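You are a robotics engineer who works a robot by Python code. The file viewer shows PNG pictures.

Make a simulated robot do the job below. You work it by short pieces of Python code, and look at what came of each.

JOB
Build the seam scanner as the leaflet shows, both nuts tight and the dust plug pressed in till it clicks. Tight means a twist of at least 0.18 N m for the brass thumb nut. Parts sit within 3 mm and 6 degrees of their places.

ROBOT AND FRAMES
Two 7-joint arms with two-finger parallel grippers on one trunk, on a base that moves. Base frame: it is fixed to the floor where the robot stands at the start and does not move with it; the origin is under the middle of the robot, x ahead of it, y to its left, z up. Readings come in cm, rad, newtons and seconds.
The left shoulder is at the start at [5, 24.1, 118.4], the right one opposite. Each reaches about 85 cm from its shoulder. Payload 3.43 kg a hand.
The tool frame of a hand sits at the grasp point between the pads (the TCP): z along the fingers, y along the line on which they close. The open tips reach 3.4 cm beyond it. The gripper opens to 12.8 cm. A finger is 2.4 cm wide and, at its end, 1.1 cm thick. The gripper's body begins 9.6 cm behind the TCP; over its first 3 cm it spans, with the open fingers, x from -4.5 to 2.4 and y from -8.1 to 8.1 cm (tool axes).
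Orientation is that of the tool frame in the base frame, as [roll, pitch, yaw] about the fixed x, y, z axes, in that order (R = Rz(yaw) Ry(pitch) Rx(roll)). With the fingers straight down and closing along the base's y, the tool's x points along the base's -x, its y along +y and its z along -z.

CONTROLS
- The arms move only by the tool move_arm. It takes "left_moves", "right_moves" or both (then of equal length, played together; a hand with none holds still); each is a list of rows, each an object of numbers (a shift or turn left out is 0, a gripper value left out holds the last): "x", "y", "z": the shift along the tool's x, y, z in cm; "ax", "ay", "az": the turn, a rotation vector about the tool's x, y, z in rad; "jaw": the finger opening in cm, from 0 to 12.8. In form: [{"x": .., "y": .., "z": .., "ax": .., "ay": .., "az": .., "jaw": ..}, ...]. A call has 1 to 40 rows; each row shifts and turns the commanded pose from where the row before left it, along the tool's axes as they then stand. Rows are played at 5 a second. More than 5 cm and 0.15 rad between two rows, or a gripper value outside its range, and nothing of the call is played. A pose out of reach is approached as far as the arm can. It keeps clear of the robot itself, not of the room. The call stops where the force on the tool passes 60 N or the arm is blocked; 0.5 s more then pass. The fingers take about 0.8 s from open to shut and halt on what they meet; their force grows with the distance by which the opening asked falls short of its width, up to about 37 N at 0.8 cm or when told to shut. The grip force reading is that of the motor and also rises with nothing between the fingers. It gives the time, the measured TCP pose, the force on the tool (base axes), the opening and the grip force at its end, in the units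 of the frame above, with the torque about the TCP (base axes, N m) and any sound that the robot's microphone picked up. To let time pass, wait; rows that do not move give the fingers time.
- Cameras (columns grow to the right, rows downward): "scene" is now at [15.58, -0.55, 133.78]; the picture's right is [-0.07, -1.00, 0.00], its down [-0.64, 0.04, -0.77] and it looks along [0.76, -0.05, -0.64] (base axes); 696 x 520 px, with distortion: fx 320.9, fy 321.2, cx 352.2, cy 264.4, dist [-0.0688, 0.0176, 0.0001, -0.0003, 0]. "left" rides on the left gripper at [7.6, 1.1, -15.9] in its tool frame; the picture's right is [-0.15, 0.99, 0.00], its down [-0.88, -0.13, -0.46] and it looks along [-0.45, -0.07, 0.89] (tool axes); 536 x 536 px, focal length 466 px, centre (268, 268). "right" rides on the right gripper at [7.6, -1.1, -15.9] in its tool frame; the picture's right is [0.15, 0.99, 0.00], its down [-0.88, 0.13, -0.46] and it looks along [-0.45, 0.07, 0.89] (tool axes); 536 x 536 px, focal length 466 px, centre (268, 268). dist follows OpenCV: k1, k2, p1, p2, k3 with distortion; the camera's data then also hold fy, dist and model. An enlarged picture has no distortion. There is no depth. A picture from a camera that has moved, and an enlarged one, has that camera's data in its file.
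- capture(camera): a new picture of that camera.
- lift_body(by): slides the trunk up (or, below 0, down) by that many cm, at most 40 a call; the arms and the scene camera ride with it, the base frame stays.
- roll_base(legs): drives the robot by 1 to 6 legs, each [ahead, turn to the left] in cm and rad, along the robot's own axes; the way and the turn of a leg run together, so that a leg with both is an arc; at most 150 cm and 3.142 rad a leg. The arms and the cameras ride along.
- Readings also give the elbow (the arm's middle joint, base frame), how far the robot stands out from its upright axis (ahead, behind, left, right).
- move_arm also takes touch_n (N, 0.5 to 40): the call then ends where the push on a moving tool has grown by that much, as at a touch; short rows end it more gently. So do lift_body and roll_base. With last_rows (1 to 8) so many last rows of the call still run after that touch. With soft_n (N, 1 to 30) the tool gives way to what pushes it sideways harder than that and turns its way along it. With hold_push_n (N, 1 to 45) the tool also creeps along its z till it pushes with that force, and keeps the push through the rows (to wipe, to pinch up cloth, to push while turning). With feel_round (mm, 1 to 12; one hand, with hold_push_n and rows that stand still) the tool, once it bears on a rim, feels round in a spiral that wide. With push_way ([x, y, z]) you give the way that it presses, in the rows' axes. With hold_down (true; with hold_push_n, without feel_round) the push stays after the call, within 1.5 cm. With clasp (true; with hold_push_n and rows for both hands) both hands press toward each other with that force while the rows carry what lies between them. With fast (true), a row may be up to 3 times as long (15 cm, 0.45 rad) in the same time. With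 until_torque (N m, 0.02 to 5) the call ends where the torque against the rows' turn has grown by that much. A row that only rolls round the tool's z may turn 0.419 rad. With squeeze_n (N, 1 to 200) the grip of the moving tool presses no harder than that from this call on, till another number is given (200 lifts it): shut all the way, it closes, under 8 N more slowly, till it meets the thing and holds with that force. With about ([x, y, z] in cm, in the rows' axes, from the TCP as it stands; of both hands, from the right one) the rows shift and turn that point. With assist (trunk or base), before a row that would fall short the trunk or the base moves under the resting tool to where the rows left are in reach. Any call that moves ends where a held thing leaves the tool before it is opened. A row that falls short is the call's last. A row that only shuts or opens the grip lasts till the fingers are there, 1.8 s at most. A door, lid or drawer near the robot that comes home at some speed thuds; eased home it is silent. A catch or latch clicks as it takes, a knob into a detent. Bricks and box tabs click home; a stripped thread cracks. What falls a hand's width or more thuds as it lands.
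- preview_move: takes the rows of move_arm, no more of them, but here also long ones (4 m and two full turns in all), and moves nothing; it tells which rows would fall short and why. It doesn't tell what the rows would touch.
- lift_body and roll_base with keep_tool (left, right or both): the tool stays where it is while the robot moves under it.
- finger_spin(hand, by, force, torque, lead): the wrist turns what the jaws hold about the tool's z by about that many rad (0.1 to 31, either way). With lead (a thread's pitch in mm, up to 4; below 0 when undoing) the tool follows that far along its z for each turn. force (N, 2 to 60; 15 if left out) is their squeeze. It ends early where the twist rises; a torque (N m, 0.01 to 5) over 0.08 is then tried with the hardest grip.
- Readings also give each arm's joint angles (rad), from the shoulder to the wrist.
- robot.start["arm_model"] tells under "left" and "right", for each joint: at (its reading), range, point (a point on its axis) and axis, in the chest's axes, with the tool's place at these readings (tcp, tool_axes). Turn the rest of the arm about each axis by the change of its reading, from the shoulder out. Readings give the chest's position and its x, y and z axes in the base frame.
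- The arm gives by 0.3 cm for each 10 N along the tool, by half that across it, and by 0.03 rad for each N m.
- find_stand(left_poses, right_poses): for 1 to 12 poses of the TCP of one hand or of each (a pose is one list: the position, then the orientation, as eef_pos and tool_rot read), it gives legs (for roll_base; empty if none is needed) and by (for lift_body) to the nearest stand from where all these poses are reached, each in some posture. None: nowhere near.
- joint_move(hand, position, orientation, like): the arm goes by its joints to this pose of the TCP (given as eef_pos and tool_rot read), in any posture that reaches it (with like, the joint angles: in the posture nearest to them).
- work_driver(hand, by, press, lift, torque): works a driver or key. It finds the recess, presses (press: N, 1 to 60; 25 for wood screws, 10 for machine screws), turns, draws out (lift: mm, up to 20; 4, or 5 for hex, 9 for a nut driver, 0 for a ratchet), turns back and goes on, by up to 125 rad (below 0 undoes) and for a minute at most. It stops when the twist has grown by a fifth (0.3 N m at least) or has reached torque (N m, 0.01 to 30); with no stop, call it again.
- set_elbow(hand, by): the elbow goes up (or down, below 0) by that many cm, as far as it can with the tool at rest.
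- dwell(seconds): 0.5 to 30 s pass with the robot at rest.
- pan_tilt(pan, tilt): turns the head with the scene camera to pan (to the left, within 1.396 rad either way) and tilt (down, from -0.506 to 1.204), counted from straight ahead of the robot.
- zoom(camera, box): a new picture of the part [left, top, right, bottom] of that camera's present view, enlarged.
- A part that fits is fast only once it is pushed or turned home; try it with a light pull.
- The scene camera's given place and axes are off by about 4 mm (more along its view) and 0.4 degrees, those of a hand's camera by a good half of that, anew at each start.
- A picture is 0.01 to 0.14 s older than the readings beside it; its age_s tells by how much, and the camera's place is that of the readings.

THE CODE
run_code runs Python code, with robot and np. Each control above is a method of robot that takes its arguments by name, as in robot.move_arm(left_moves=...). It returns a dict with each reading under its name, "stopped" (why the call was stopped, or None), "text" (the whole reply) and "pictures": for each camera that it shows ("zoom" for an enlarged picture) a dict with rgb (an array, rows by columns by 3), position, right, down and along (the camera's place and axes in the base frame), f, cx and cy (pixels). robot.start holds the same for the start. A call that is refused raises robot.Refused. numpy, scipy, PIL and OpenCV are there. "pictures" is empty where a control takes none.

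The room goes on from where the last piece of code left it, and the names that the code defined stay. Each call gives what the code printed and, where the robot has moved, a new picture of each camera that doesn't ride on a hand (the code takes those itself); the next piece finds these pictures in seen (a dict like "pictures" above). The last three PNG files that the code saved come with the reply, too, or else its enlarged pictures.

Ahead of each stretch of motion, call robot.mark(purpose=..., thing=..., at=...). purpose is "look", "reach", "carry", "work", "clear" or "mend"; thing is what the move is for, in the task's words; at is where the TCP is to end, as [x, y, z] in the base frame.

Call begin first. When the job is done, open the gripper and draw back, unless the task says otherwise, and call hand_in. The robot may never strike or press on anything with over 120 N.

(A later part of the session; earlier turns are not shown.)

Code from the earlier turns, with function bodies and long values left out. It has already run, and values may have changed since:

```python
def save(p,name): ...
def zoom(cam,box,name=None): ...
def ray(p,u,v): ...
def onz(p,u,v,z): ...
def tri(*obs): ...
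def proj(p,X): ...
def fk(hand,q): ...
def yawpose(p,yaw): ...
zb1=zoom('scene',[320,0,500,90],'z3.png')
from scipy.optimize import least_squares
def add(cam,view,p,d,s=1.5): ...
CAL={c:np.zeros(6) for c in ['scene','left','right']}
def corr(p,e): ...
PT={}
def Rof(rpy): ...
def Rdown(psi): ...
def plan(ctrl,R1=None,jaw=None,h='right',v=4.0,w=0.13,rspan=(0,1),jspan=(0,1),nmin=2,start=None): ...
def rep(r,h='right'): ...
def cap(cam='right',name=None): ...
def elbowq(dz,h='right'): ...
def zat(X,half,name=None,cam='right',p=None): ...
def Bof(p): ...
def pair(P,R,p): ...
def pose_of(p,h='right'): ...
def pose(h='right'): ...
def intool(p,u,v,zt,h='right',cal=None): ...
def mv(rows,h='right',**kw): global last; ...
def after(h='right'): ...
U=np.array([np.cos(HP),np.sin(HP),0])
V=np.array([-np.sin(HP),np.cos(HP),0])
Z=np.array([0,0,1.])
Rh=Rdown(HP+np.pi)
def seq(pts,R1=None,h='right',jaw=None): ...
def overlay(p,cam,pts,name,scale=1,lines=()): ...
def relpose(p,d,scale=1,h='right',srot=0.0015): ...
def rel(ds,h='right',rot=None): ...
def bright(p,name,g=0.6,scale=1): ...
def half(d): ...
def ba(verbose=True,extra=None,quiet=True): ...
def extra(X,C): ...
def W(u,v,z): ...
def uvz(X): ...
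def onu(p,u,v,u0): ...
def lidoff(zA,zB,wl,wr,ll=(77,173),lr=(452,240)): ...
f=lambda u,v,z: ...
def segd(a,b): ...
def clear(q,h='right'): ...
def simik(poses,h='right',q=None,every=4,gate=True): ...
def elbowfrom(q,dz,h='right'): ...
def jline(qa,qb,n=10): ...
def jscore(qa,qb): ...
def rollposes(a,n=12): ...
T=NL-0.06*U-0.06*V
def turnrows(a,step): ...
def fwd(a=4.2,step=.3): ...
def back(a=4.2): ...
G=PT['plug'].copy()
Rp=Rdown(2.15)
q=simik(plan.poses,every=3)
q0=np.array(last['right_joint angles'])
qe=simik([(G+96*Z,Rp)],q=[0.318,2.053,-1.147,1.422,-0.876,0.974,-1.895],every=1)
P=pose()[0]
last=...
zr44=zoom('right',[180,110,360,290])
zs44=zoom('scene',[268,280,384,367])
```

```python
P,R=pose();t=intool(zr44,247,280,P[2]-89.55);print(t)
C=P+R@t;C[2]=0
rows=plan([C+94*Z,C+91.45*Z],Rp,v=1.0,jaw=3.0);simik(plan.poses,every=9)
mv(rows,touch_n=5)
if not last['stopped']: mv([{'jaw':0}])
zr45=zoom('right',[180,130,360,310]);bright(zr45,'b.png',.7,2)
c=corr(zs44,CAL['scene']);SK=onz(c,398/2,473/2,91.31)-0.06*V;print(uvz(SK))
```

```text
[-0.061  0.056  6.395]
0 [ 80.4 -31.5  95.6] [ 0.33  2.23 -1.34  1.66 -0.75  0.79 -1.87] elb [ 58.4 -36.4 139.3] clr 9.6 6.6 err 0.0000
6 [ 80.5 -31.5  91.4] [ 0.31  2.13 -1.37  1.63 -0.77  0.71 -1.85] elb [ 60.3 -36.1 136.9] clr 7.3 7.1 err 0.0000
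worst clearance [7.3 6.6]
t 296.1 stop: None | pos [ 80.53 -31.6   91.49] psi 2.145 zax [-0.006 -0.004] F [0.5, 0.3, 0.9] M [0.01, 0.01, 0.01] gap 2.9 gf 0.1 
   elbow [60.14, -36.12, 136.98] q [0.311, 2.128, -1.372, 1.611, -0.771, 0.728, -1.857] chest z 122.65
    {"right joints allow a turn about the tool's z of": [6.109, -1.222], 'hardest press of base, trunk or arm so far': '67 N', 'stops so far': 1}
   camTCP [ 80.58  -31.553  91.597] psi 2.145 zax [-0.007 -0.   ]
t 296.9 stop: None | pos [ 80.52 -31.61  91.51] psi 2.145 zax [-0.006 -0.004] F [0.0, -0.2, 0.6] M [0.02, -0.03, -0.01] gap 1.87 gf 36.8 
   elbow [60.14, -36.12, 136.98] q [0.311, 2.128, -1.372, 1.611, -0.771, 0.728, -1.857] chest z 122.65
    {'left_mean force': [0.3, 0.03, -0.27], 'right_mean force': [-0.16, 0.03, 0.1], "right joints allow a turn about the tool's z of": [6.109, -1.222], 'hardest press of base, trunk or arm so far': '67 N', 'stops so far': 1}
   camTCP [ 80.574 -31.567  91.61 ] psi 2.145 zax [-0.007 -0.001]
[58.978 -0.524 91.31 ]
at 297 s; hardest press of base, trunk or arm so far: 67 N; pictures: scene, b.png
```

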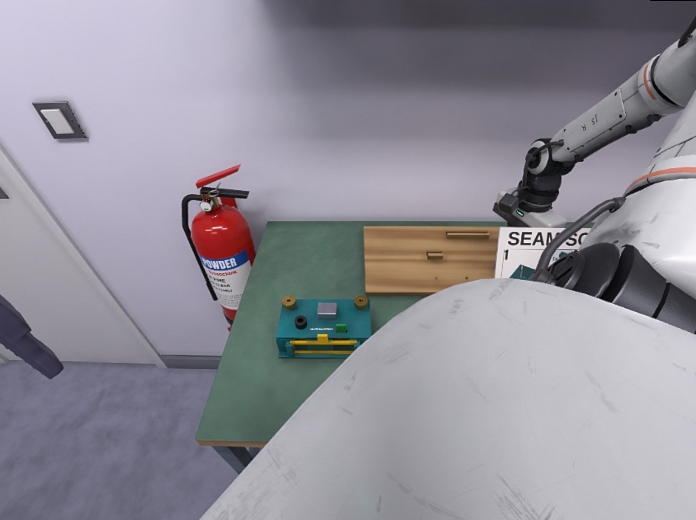

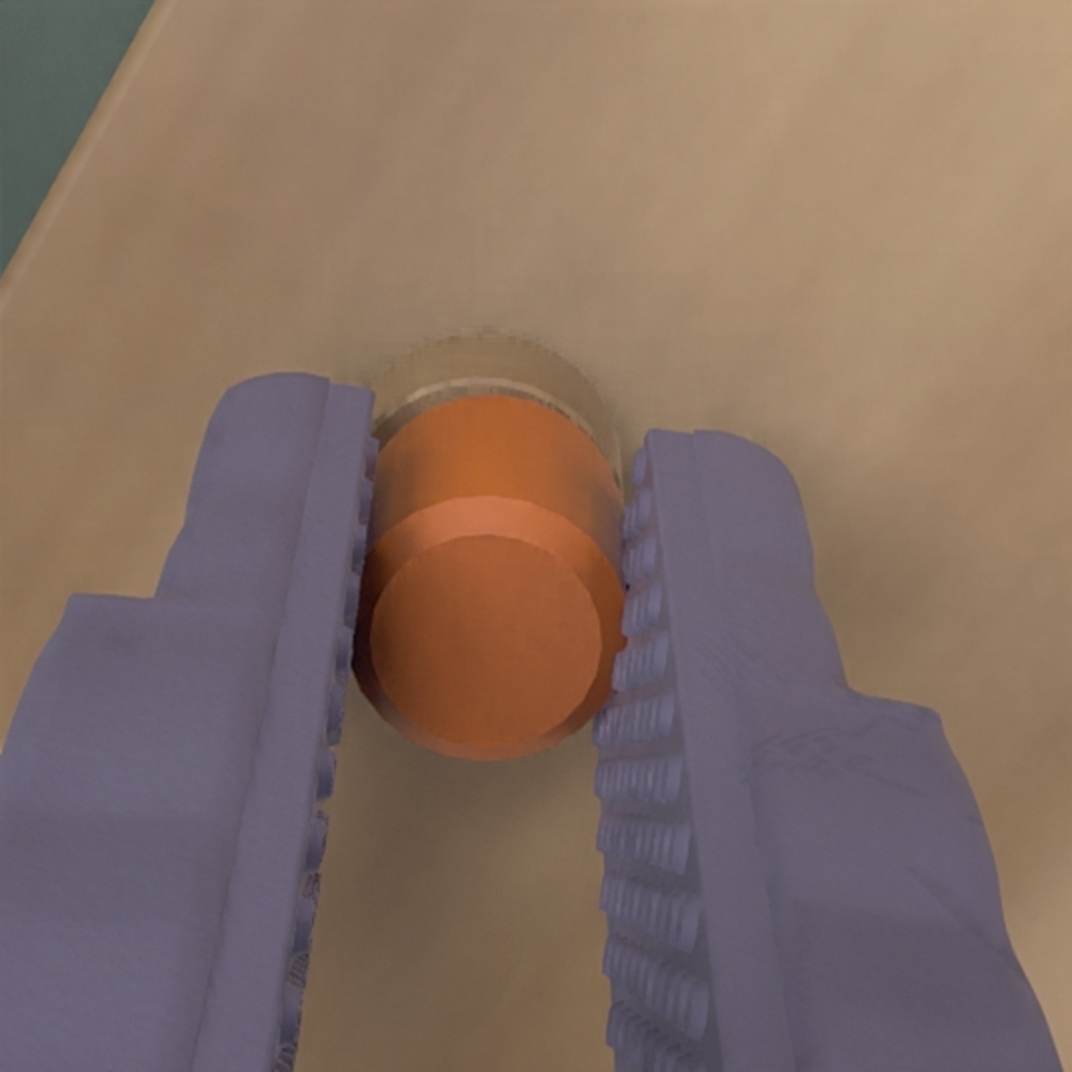

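```python
tp=intool(zr45,486/2-.25,641/2-.25,2.0);print('plug top in tool',tp)
T=SK-Rh@[tp[0],tp[1],0];T[2]=0;P=pose()[0]
rows=plan([P+3.5*Z,P+7.5*Z,[80,-9,100],T+101*Z,T+97.8*Z],Rh,rspan=(.45,.95))
q=simik(plan.poses,every=3);q2=simik(plan.poses,q=elbowfrom(last['right_joint angles'],-1.5),every=6);assert q[1]>2 and q2[1]>2
robot.mark(purpose='carry',thing='dust plug',at=list(T+95.8*Z))
mv(rows)
zr46=zoom('right',[170,100,370,300]);bright(zr46,'b.png',.7,2)
zs46=zoom('scene',[258,272,348,340]);bright(zs46,'c.png',.8,2)
```

```text
plug top in tool [0.033 0.021 2.   ]
0 [ 80.6 -31.6  92.9] [ 0.32  2.16 -1.36  1.62 -0.76  0.75 -1.86] elb [ 59.8 -36.3 137.5] clr 8.2 7.2 err 0.0000
3 [ 80.4 -26.4  99.1] [ 0.24  2.28 -1.14  1.7  -0.76  0.87 -1.74] elb [ 58.3 -34.6 141. ] clr 12.4 6.6 err 0.0000
6 [ 79.6 -15.2  99.8] [-0.01  2.26 -0.75  1.74 -0.79  0.89 -1.44] elb [ 60.6 -29.8 141.4] clr 13.5 6.9 err 0.0000
9 [ 75.   -6.1 100.2] [-0.2   2.3  -0.42  1.84 -0.86  0.88 -1.39] elb [ 61.5 -25.8 141.9] clr 14.7 8.1 err 0.0000
12 [ 69.7  -0.6 100.5] [-0.3   2.34 -0.2   1.95 -0.93  0.88 -1.49] elb [ 61.6 -23.1 142.3] clr 16.5 10.7 err 0.0000
15 [ 63.3   4.5 100.4] [-0.44  2.41  0.05  2.02 -0.96  0.86 -1.6 ] elb [ 61.4 -18.9 142.7] clr 19.1 15.1 err 0.0001
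18 [58.4  8.5 97.8] [-0.63  2.54  0.22  2.03 -0.98  0.76 -1.55] elb [ 60.5 -12.9 142.4] clr 19.5 19.5 err 0.0000
worst clearance [8.2 6.4]
0 [ 80.6 -31.6  92.9] [ 0.5   2.14 -1.41  1.62 -0.93  0.83 -1.76] elb [ 59.  -38.6 136. ] clr 7.7 7.2 err 0.0000
6 [ 79.6 -15.2  99.8] [ 0.2   2.13 -0.77  1.74 -1.02  1.03 -1.3 ] elb [ 61.2 -33.8 138. ] clr 12.8 6.9 err 0.0000
12 [ 69.7  -0.6 100.5] [-0.25  2.08 -0.05  1.95 -1.19  1.11 -1.34] elb [ 64.5 -27.4 136.7] clr 14.0 10.7 err 0.0000
18 [58.4  8.5 97.8] [-0.7   2.37  0.38  2.03 -1.17  0.93 -1.43] elb [ 63.8 -15.4 138.8] clr 17.1 19.5 err 0.0000
worst clearance [7.7 6.4]
t 301.2 stop: None | pos [58.22  8.36 97.59] psi -2.986 zax [0.007 0.   ] F [-0.1, -0.1, -0.2] M [0.01, 0.0, 0.01] gap 1.87 gf 37.2 
   elbow [63.92, -15.91, 138.61] q [-0.705, 2.353, 0.393, 2.046, -1.201, 0.934, -1.405] chest z 122.68
    {"right joints allow a turn about the tool's z of": [4.538, -1.571], 'hardest press of base, trunk or arm so far': '67 N', 'stops so far': 1}
   camTCP [58.217  8.332 97.681] psi -2.986 zax [0.006 0.002]
at 301 s; hardest press of base, trunk or arm so far: 67 N; pictures: scene, b.png, c.png
```

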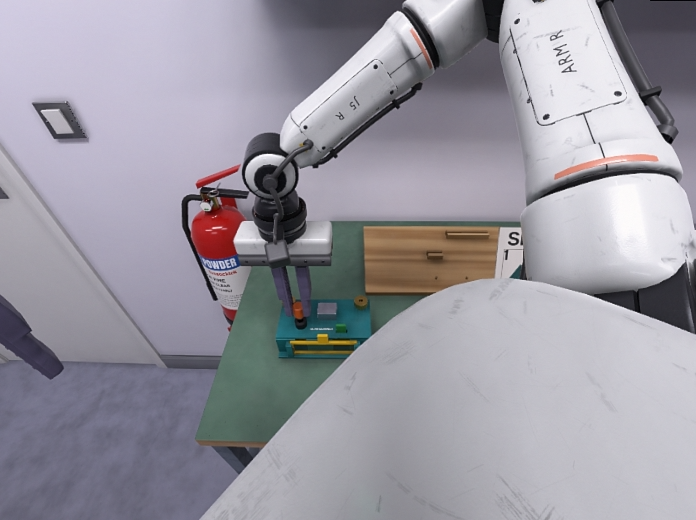

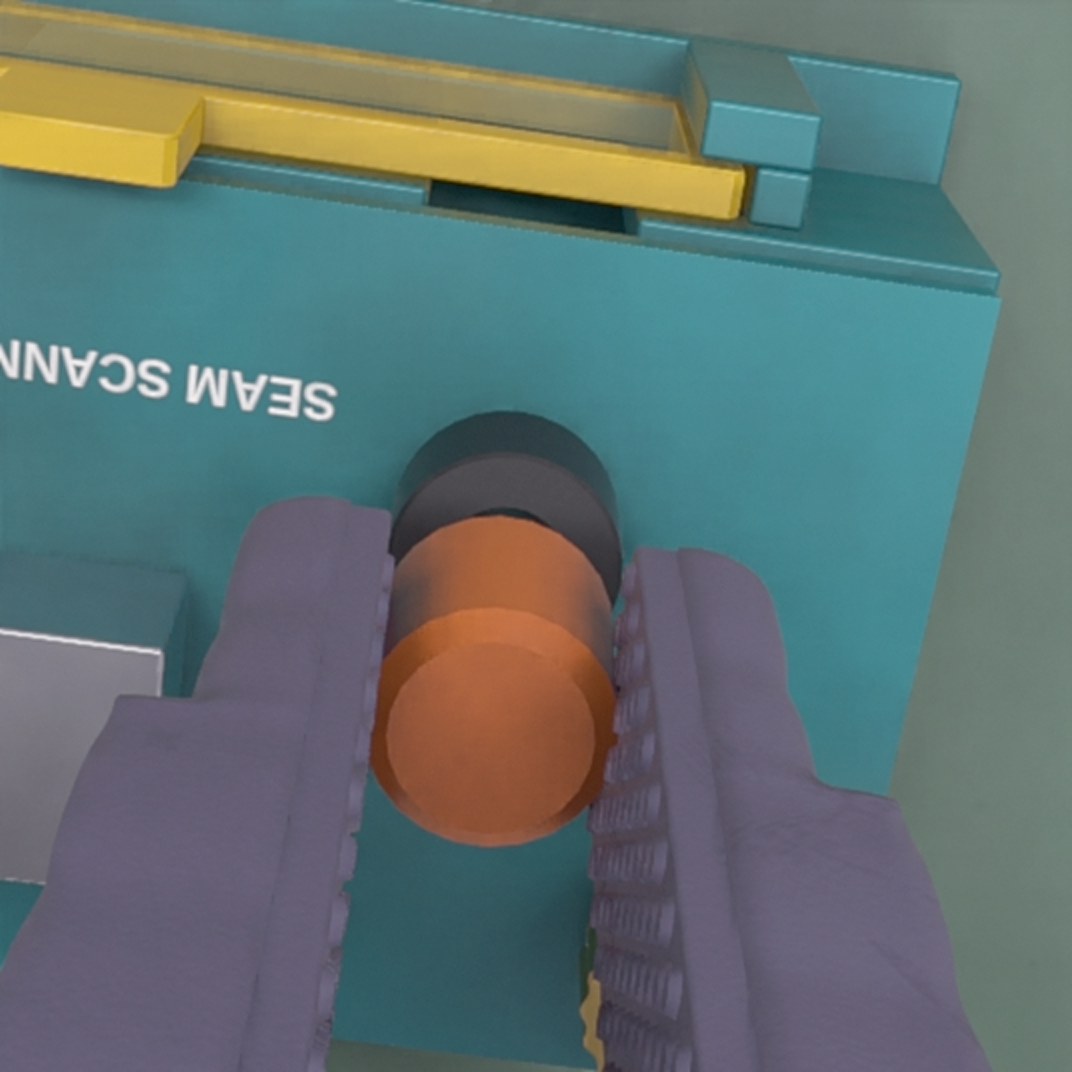

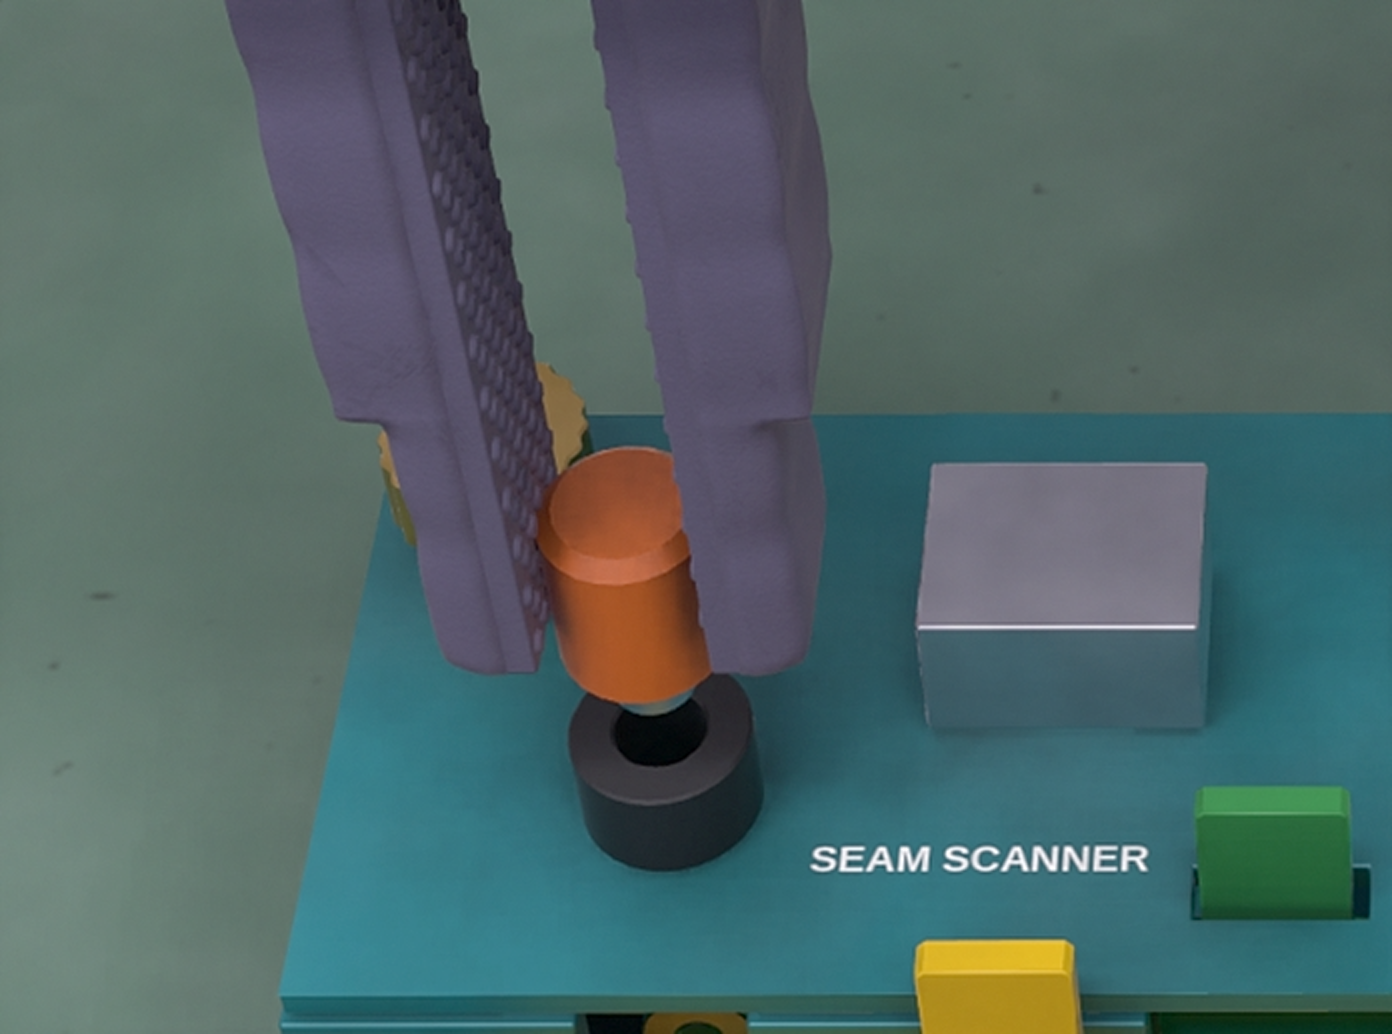

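```python
def circ(pts,r=None):
    pts=np.array(pts)[:,:2];f=lambda x: np.linalg.norm(pts-x[:2],axis=1)-(x[2] if r is None else r)
    return least_squares(f,np.r_[0,0,1.]).x
P,R=pose();it=lambda u,v,z: intool(zr46,u/2-.25,v/2-.25,z)
zs_=P[2]-91.31
print('socket in tool',circ([it(u,v,zs_) for u,v in [(507,452),(620,566),(394,535),(430,480),(590,490)]],1.2),'bore near edge',it(508,509,zs_))
print('plug top',it(491,738,2.0),'skirt',circ([it(u,v,4.45) for u,v in [(497,515),(420,546),(578,553)]],1.0))
c=corr(zs46,CAL['scene']);f=lambda u,v,z: uvz(onz(c,(u+.5)/2,(v+.5)/2,z))
print('scene: socket',f(660,733,91.31),'plug top',f(621,503,P[2]-2.0),'KFL',f(917,628,91.88))
X=tri((c,621/2,503/2),(corr(zr46,CAL['right']),491/2,738/2))[0];print('tri top',uvz(X),R.T@(X-P))
X=tri((c,660/2,733/2),(corr(zr46,CAL['right']),506/2,562/2))[0];print('tri sock',uvz(X),R.T@(X-P))
```

```text
socket in tool [-0.296  0.126  1.   ] bore near edge [0.425 0.074 6.371]
plug top [0.03  0.022 2.   ] skirt [-0.028  0.04   1.   ]
scene: socket [58.913 -0.479 91.31 ] plug top [58.818 -0.563 95.681] KFL [60.038 -3.487 91.88 ]
tri top [58.667 -0.647 95.902] [0.151 0.047 1.778]
tri sock [58.877 -0.529 91.394] [-0.031  0.159  6.287]
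at 301 s; hardest press of base, trunk or arm so far: 67 N; pictures: none, as the robot has not moved
```

```python
mv(rel([.19*U+.1*V-.25*Z,-.25*Z]),touch_n=4)
zr46=zoom('right',[170,100,370,300]);bright(zr46,'b.png',.7,2)
zs46=zoom('scene',[258,272,348,340]);bright(zs46,'c.png',.8,2)
```

```text
t 301.9 stop: None | pos [58.47  8.55 97.16] psi -2.986 zax [0.007 0.   ] F [1.2, -0.2, 1.0] M [0.04, 0.02, -0.05] gap 1.87 gf 37.0 
   elbow [64.07, -15.25, 137.78] q [-0.721, 2.356, 0.389, 2.035, -1.206, 0.925, -1.408] chest z 122.68
    {"right joints allow a turn about the tool's z of": [4.538, -1.571], 'hardest press of base, trunk or arm so far': '67 N', 'stops so far': 1}
   camTCP [58.347  8.483 97.164] psi -2.986 zax [0.006 0.001]
at 302 s; hardest press of base, trunk or arm so far: 67 N; pictures: scene, b.png, c.png
```

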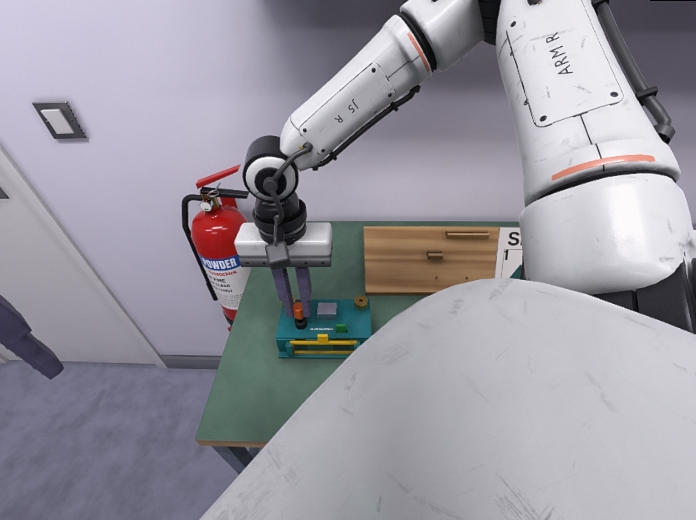

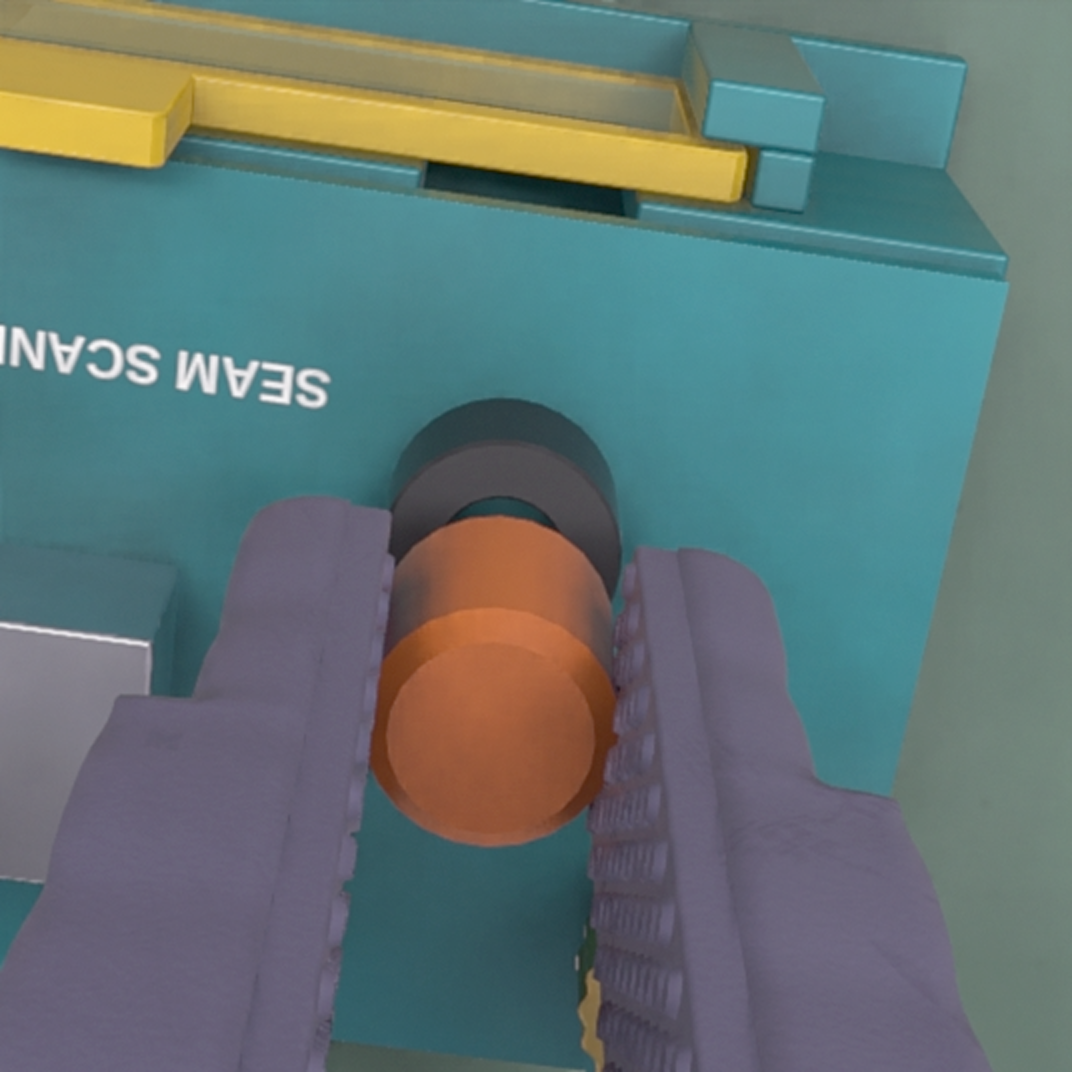

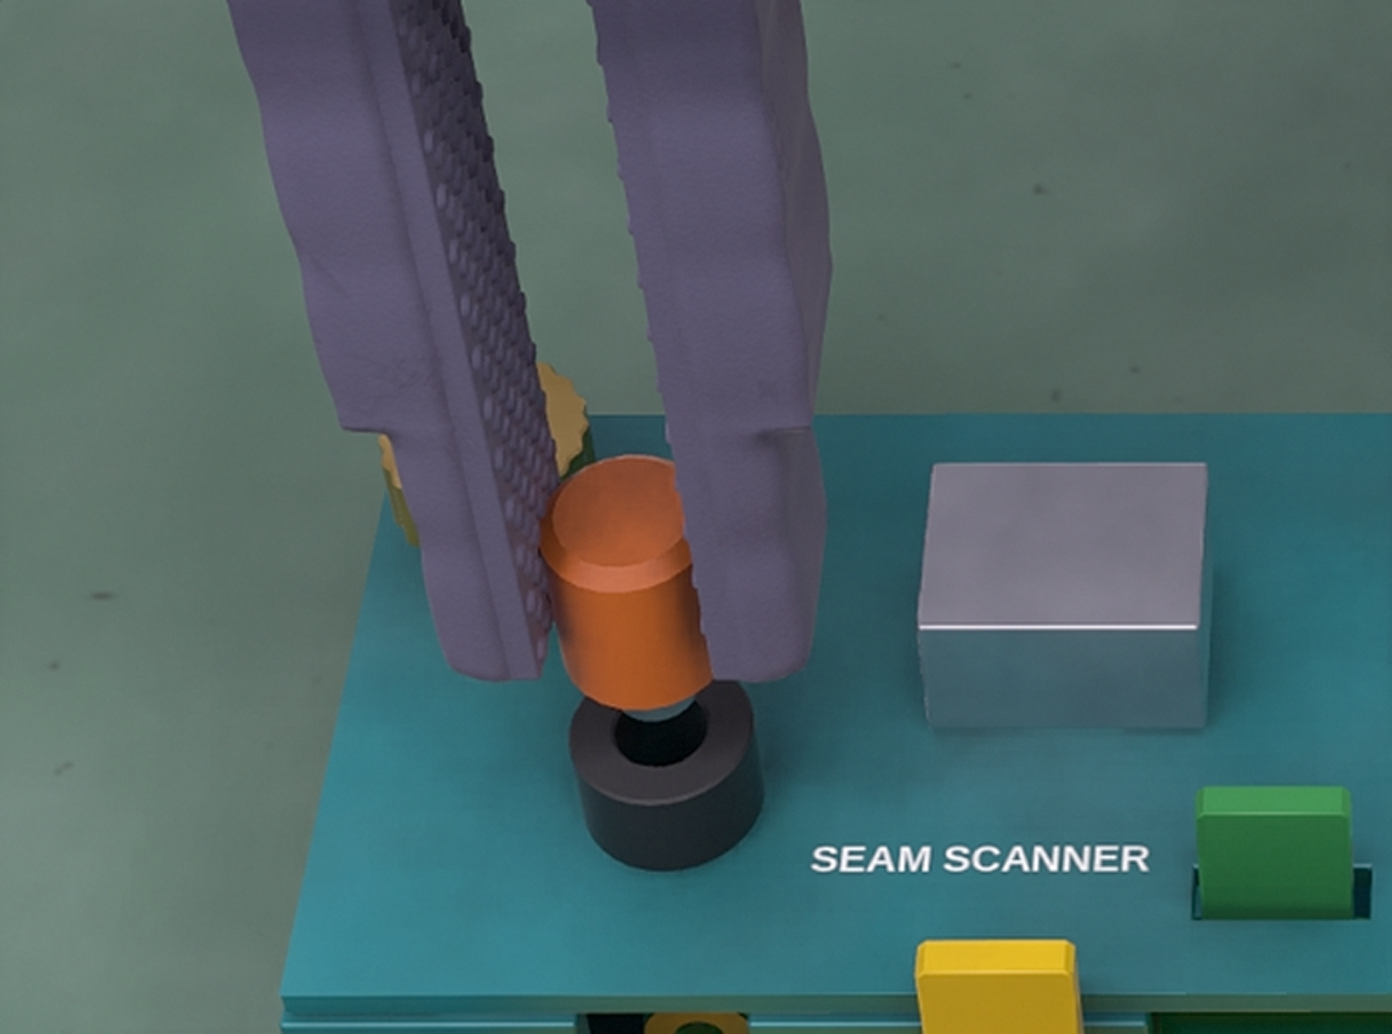

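```python
P,R=pose();zs_=P[2]-91.31
s=circ([it(u,v,zs_) for u,v in [(503,440),(621,556),(390,530),(430,465),(585,474)]],1.13);b=it(503,497,zs_);print(s,b,b[0]-.61)
d=R@np.array([np.clip((s[0]+b[0]-.61)/2,-.1,.1)*.7,np.clip(s[1]-.03,-.1,.1),0]);print(d)
mv(rel([d-.15*Z]+[-.2*Z]*9),touch_n=6)
zr47=zoom('right',[170,100,370,300]);bright(zr47,'b.png',.7,1)
zs47=zoom('scene',[258,272,348,340]);bright(zs47,'c.png',.8,2)
```

```text
[0.066 0.08  1.   ] [ 0.698 -0.007  5.854] 0.08824291155030506
[-0.061  0.041 -0.   ]
t 304.4 stop: stopped in row 10 (right hand): the force on the tool changed by as much as was asked; the commanded pose now lies on the row's line, as far along as the tool got | pos [58.39  8.39 95.76] psi -2.985 zax [ 0.004 -0.001] F [0.2, -0.5, 0.1] M [-0.12, 0.06, 0.03] gap 1.87 gf 37.1 
   elbow [64.31, -14.55, 137.74] q [-0.764, 2.367, 0.386, 2.028, -1.229, 0.888, -1.395] chest z 122.67
    {"right joints allow a turn about the tool's z of": [4.538, -1.571], 'heard': 'snap', 'hardest press of base, trunk or arm so far': '67 N', 'stops so far': 1, 'stopped in row 10 (right hand)': "the force on the tool changed by as much as was asked; the commanded pose now lies on the row's line, as far along as the tool got"}
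   camTCP [58.401  8.483 95.72 ] psi -2.986 zax [ 0.005 -0.002]
at 304 s; hardest press of base, trunk or arm so far: 67 N; pictures: scene, b.png, c.png
```

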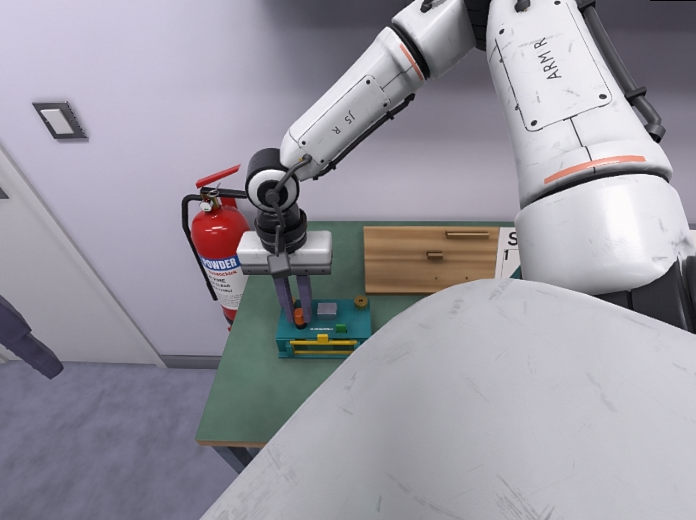

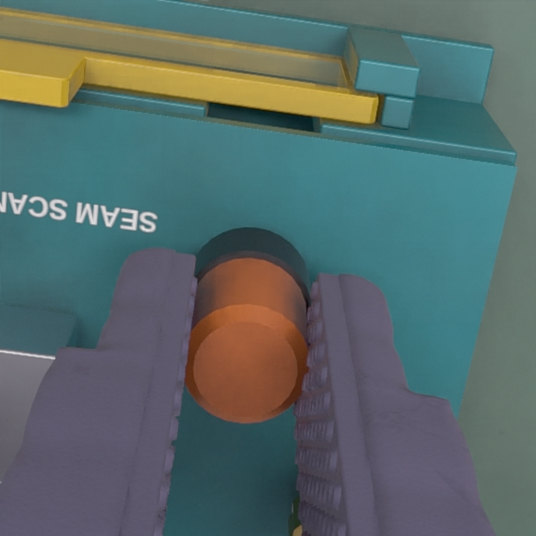

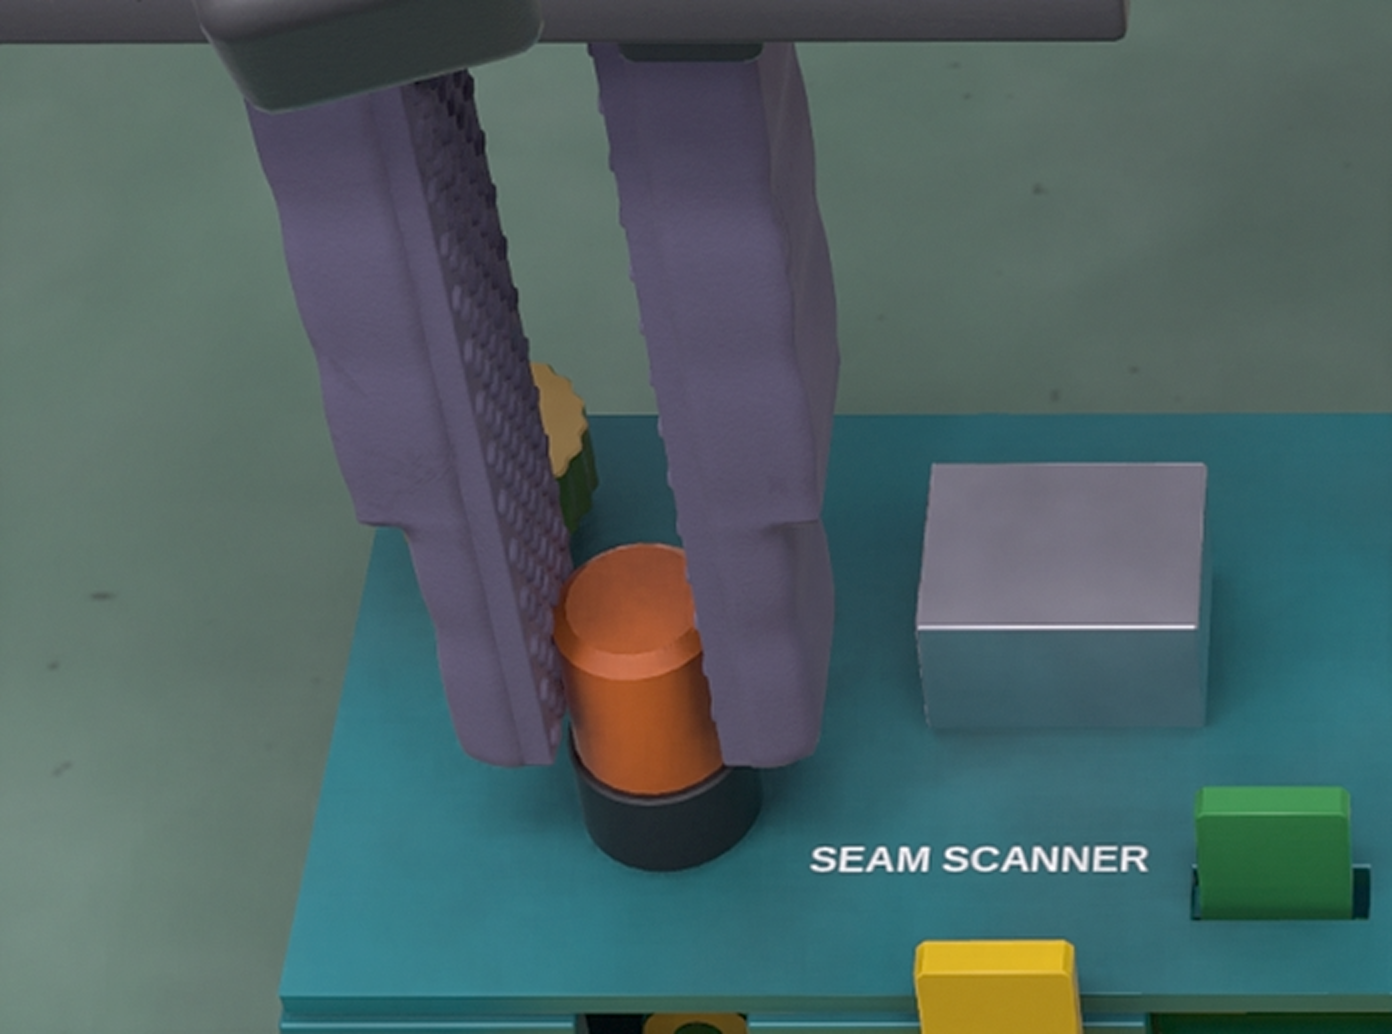

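```python
robot.mark(purpose='work',thing='dust plug',at=list(pose()[0]))
mv([{},{},{},{}],hold_push_n=13)
mv([{'z':-.15},{'z':-.15},{'z':-.1},{},{},{}])
zs48=zoom('scene',[258,272,348,340]);bright(zs48,'c.png',.8,2)
```

```text
t 305.4 stop: None | pos [58.38  8.4  95.76] psi -2.985 zax [ 0.01  -0.003] F [4.7, -4.9, 13.1] M [-0.18, 0.09, 0.02] gap 1.87 gf 37.7 
   elbow [63.99, -14.22, 138.13] q [-0.768, 2.372, 0.387, 2.026, -1.23, 0.888, -1.391] chest z 122.63
    {'left_mean force': [-0.25, 0.17, 0.21], 'right_mean force': [3.37, -4.45, 11.51], "right joints allow a turn about the tool's z of": [4.538, -1.571], 'hardest press of base, trunk or arm so far': '67 N', 'stops so far': 1}
   camTCP [58.394  8.43  95.609] psi -2.985 zax [ 0.009 -0.002]
t 306.7 stop: None | pos [58.38  8.39 95.76] psi -2.985 zax [ 0.007 -0.001] F [3.3, -3.3, 5.4] M [-0.24, 0.0, -0.02] gap 1.87 gf 37.0 
   elbow [63.93, -14.63, 137.76] q [-0.764, 2.37, 0.386, 2.03, -1.232, 0.887, -1.391] chest z 122.63
    {'left_mean force': [-0.19, 0.14, -0.16], 'right_mean force': [3.32, -2.64, 5.43], "right joints allow a turn about the tool's z of": [4.538, -1.571], 'hardest press of base, trunk or arm so far': '67 N', 'stops so far': 1}
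   camTCP [58.36   8.383 95.807] psi -2.985 zax [ 0.007 -0.001]
at 307 s; hardest press of base, trunk or arm so far: 67 N; pictures: scene, c.png
```

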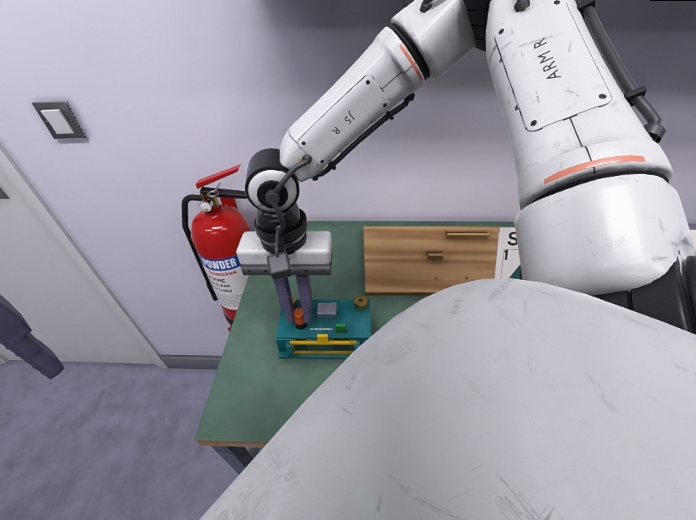

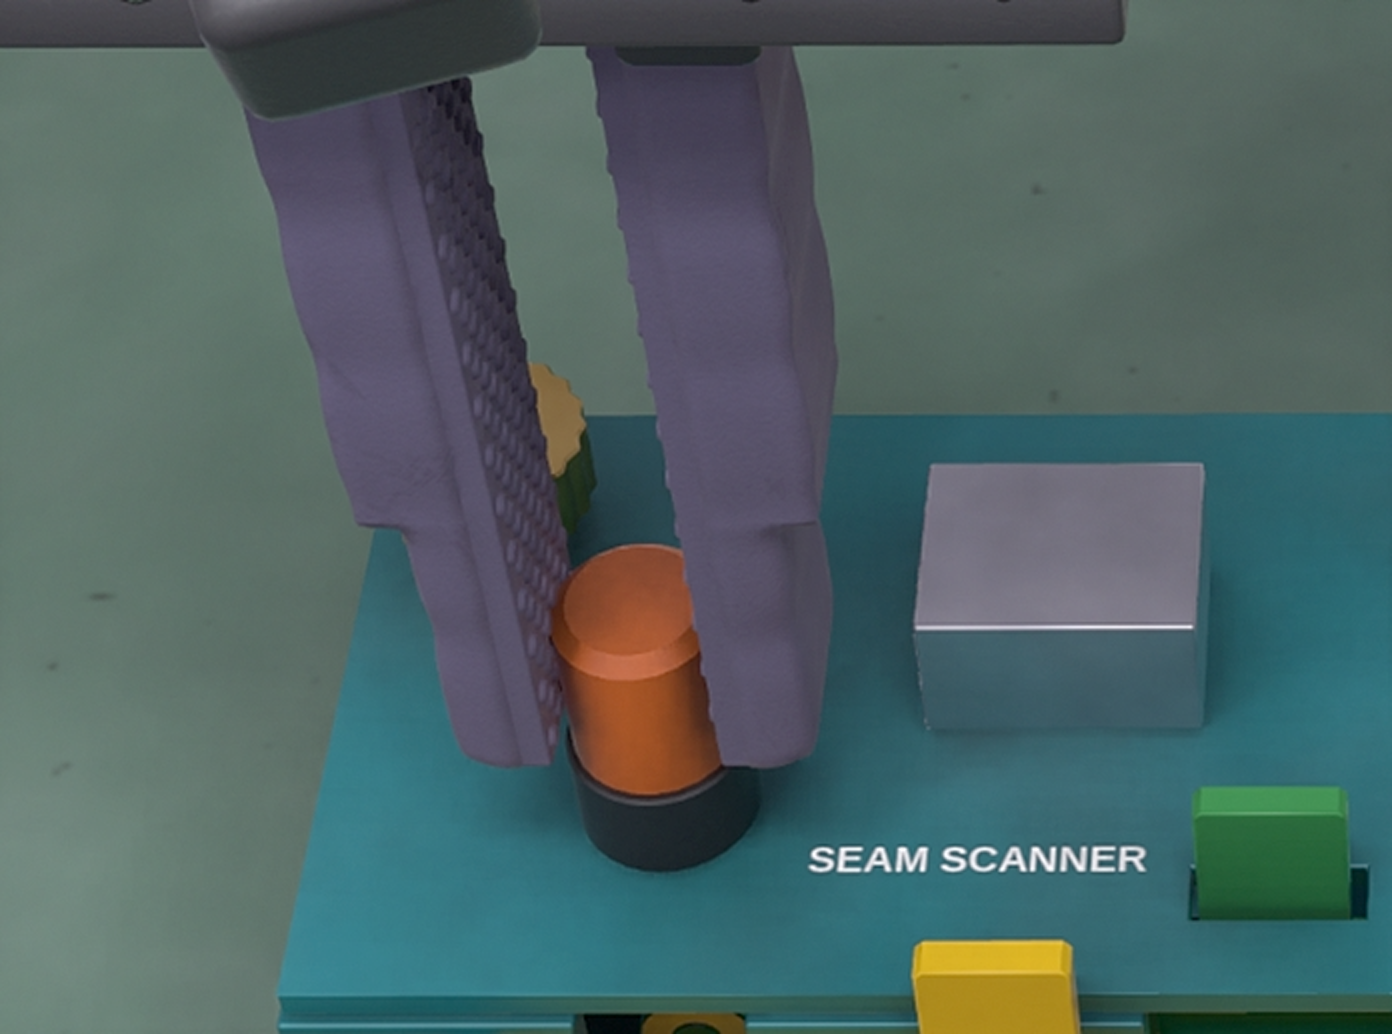

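```python
mv([{'z':-.15},{'z':-.15},{'z':-.13},{},{},{}])
zs48=zoom('scene',[258,272,348,340]);bright(zs48,'c.png',.8,1)
```

```text
t 308.0 stop: None | pos [58.28  8.54 95.78] psi -2.984 zax [0.004 0.005] F [0.4, -1.1, -6.3] M [0.01, 0.06, -0.02] gap 1.87 gf 37.1 
   elbow [64.08, -14.43, 137.58] q [-0.759, 2.367, 0.384, 2.033, -1.232, 0.885, -1.391] chest z 122.64
    {'left_mean force': [0.34, -0.15, 0.17], 'right_mean force': [0.28, -0.8, -6.47], "right joints allow a turn about the tool's z of": [4.538, -1.571], 'hardest press of base, trunk or arm so far': '67 N', 'stops so far': 1}
   camTCP [58.311  8.639 95.858] psi -2.986 zax [0.003 0.004]
at 308 s; hardest press of base, trunk or arm so far: 67 N; pictures: scene, c.png
```

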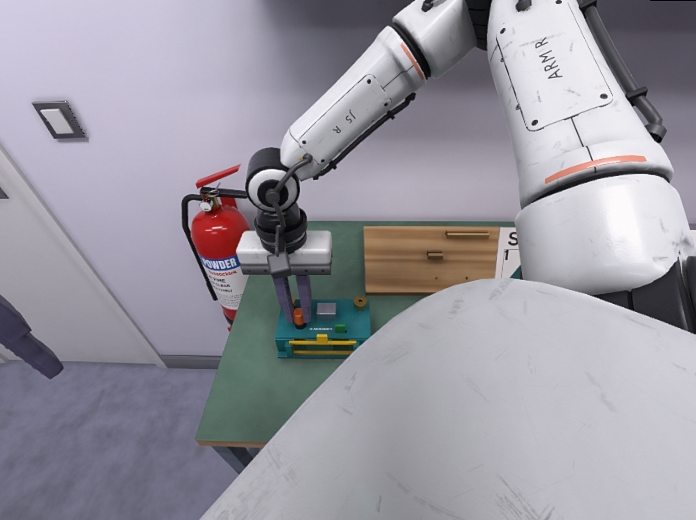

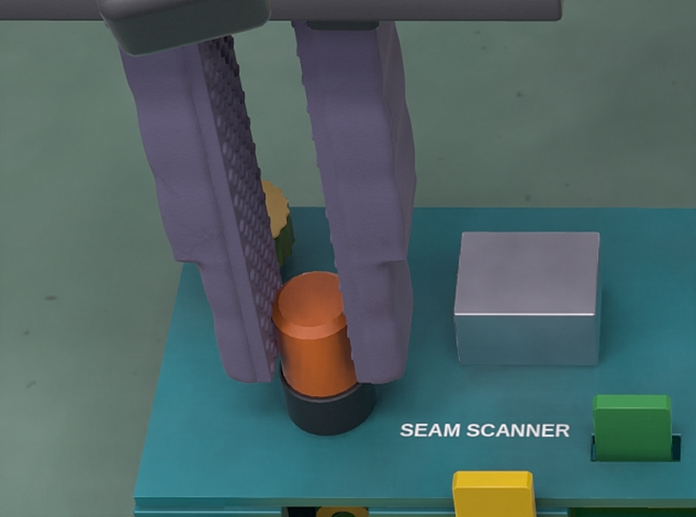

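```python
P,R=pose()
robot.mark(purpose='clear',thing='dust plug',at=list(P+12*Z))
simik([(P+z*Z,R) for z in np.linspace(1,12,12)],every=4)
rows=rel([z*Z for z in [.6,1.2,2,2.6,2.6,2,1]])
for r_,j in zip(rows,[3,3,3,4.5,6.5,8,9]): r_['jaw']=j
mv([{'z':.2},{'jaw':3.0}]+rows)
p=cap('right');zf=zoom('right',[30,0,400,370]);bright(zf,'a.png',.8,2)
zs49=zoom('scene',[268,280,384,367]);bright(zs49,'c.png',.8,2)
zs50=zoom('scene',[440,200,550,283],'b.png')
```

```text
0 [58.3  8.6 96.9] [-0.73  2.36  0.39  2.03 -1.21  0.91 -1.41] elb [ 64.  -15.1 138.1] clr 16.8 19.6 err 0.0000
4 [ 58.3   8.6 100.9] [-0.63  2.34  0.41  2.04 -1.13  1.02 -1.45] elb [ 63.6 -17.  139.4] clr 17.4 19.6 err 0.0000
8 [ 58.3   8.6 104.9] [-0.54  2.33  0.44  2.02 -1.06  1.12 -1.49] elb [ 63.  -18.6 140.5] clr 17.9 20.2 err 0.0000
11 [ 58.3   8.6 107.9] [-0.48  2.32  0.47  1.99 -1.    1.2  -1.52] elb [ 62.5 -19.6 141.2] clr 18.3 21.1 err 0.0000
worst clearance [16.8 19.6]
t 310.4 stop: None | pos [ 58.4    8.68 108.06] psi -2.985 zax [0.004 0.   ] F [0.9, -0.3, -0.5] M [0.03, 0.01, -0.01] gap 9.02 gf 0.0 
   elbow [62.54, -19.81, 141.04] q [-0.482, 2.327, 0.471, 1.986, -1.0, 1.208, -1.52] chest z 122.69
    {"right joints allow a turn about the tool's z of": [4.712, -1.571], 'hardest press of base, trunk or arm so far': '67 N', 'stops so far': 1}
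   camTCP [ 58.399   8.534 108.093] psi -2.986 zax [0.002 0.002]
at 310 s; hardest press of base, trunk or arm so far: 67 N; pictures: scene, a.png, c.png, b.png
```

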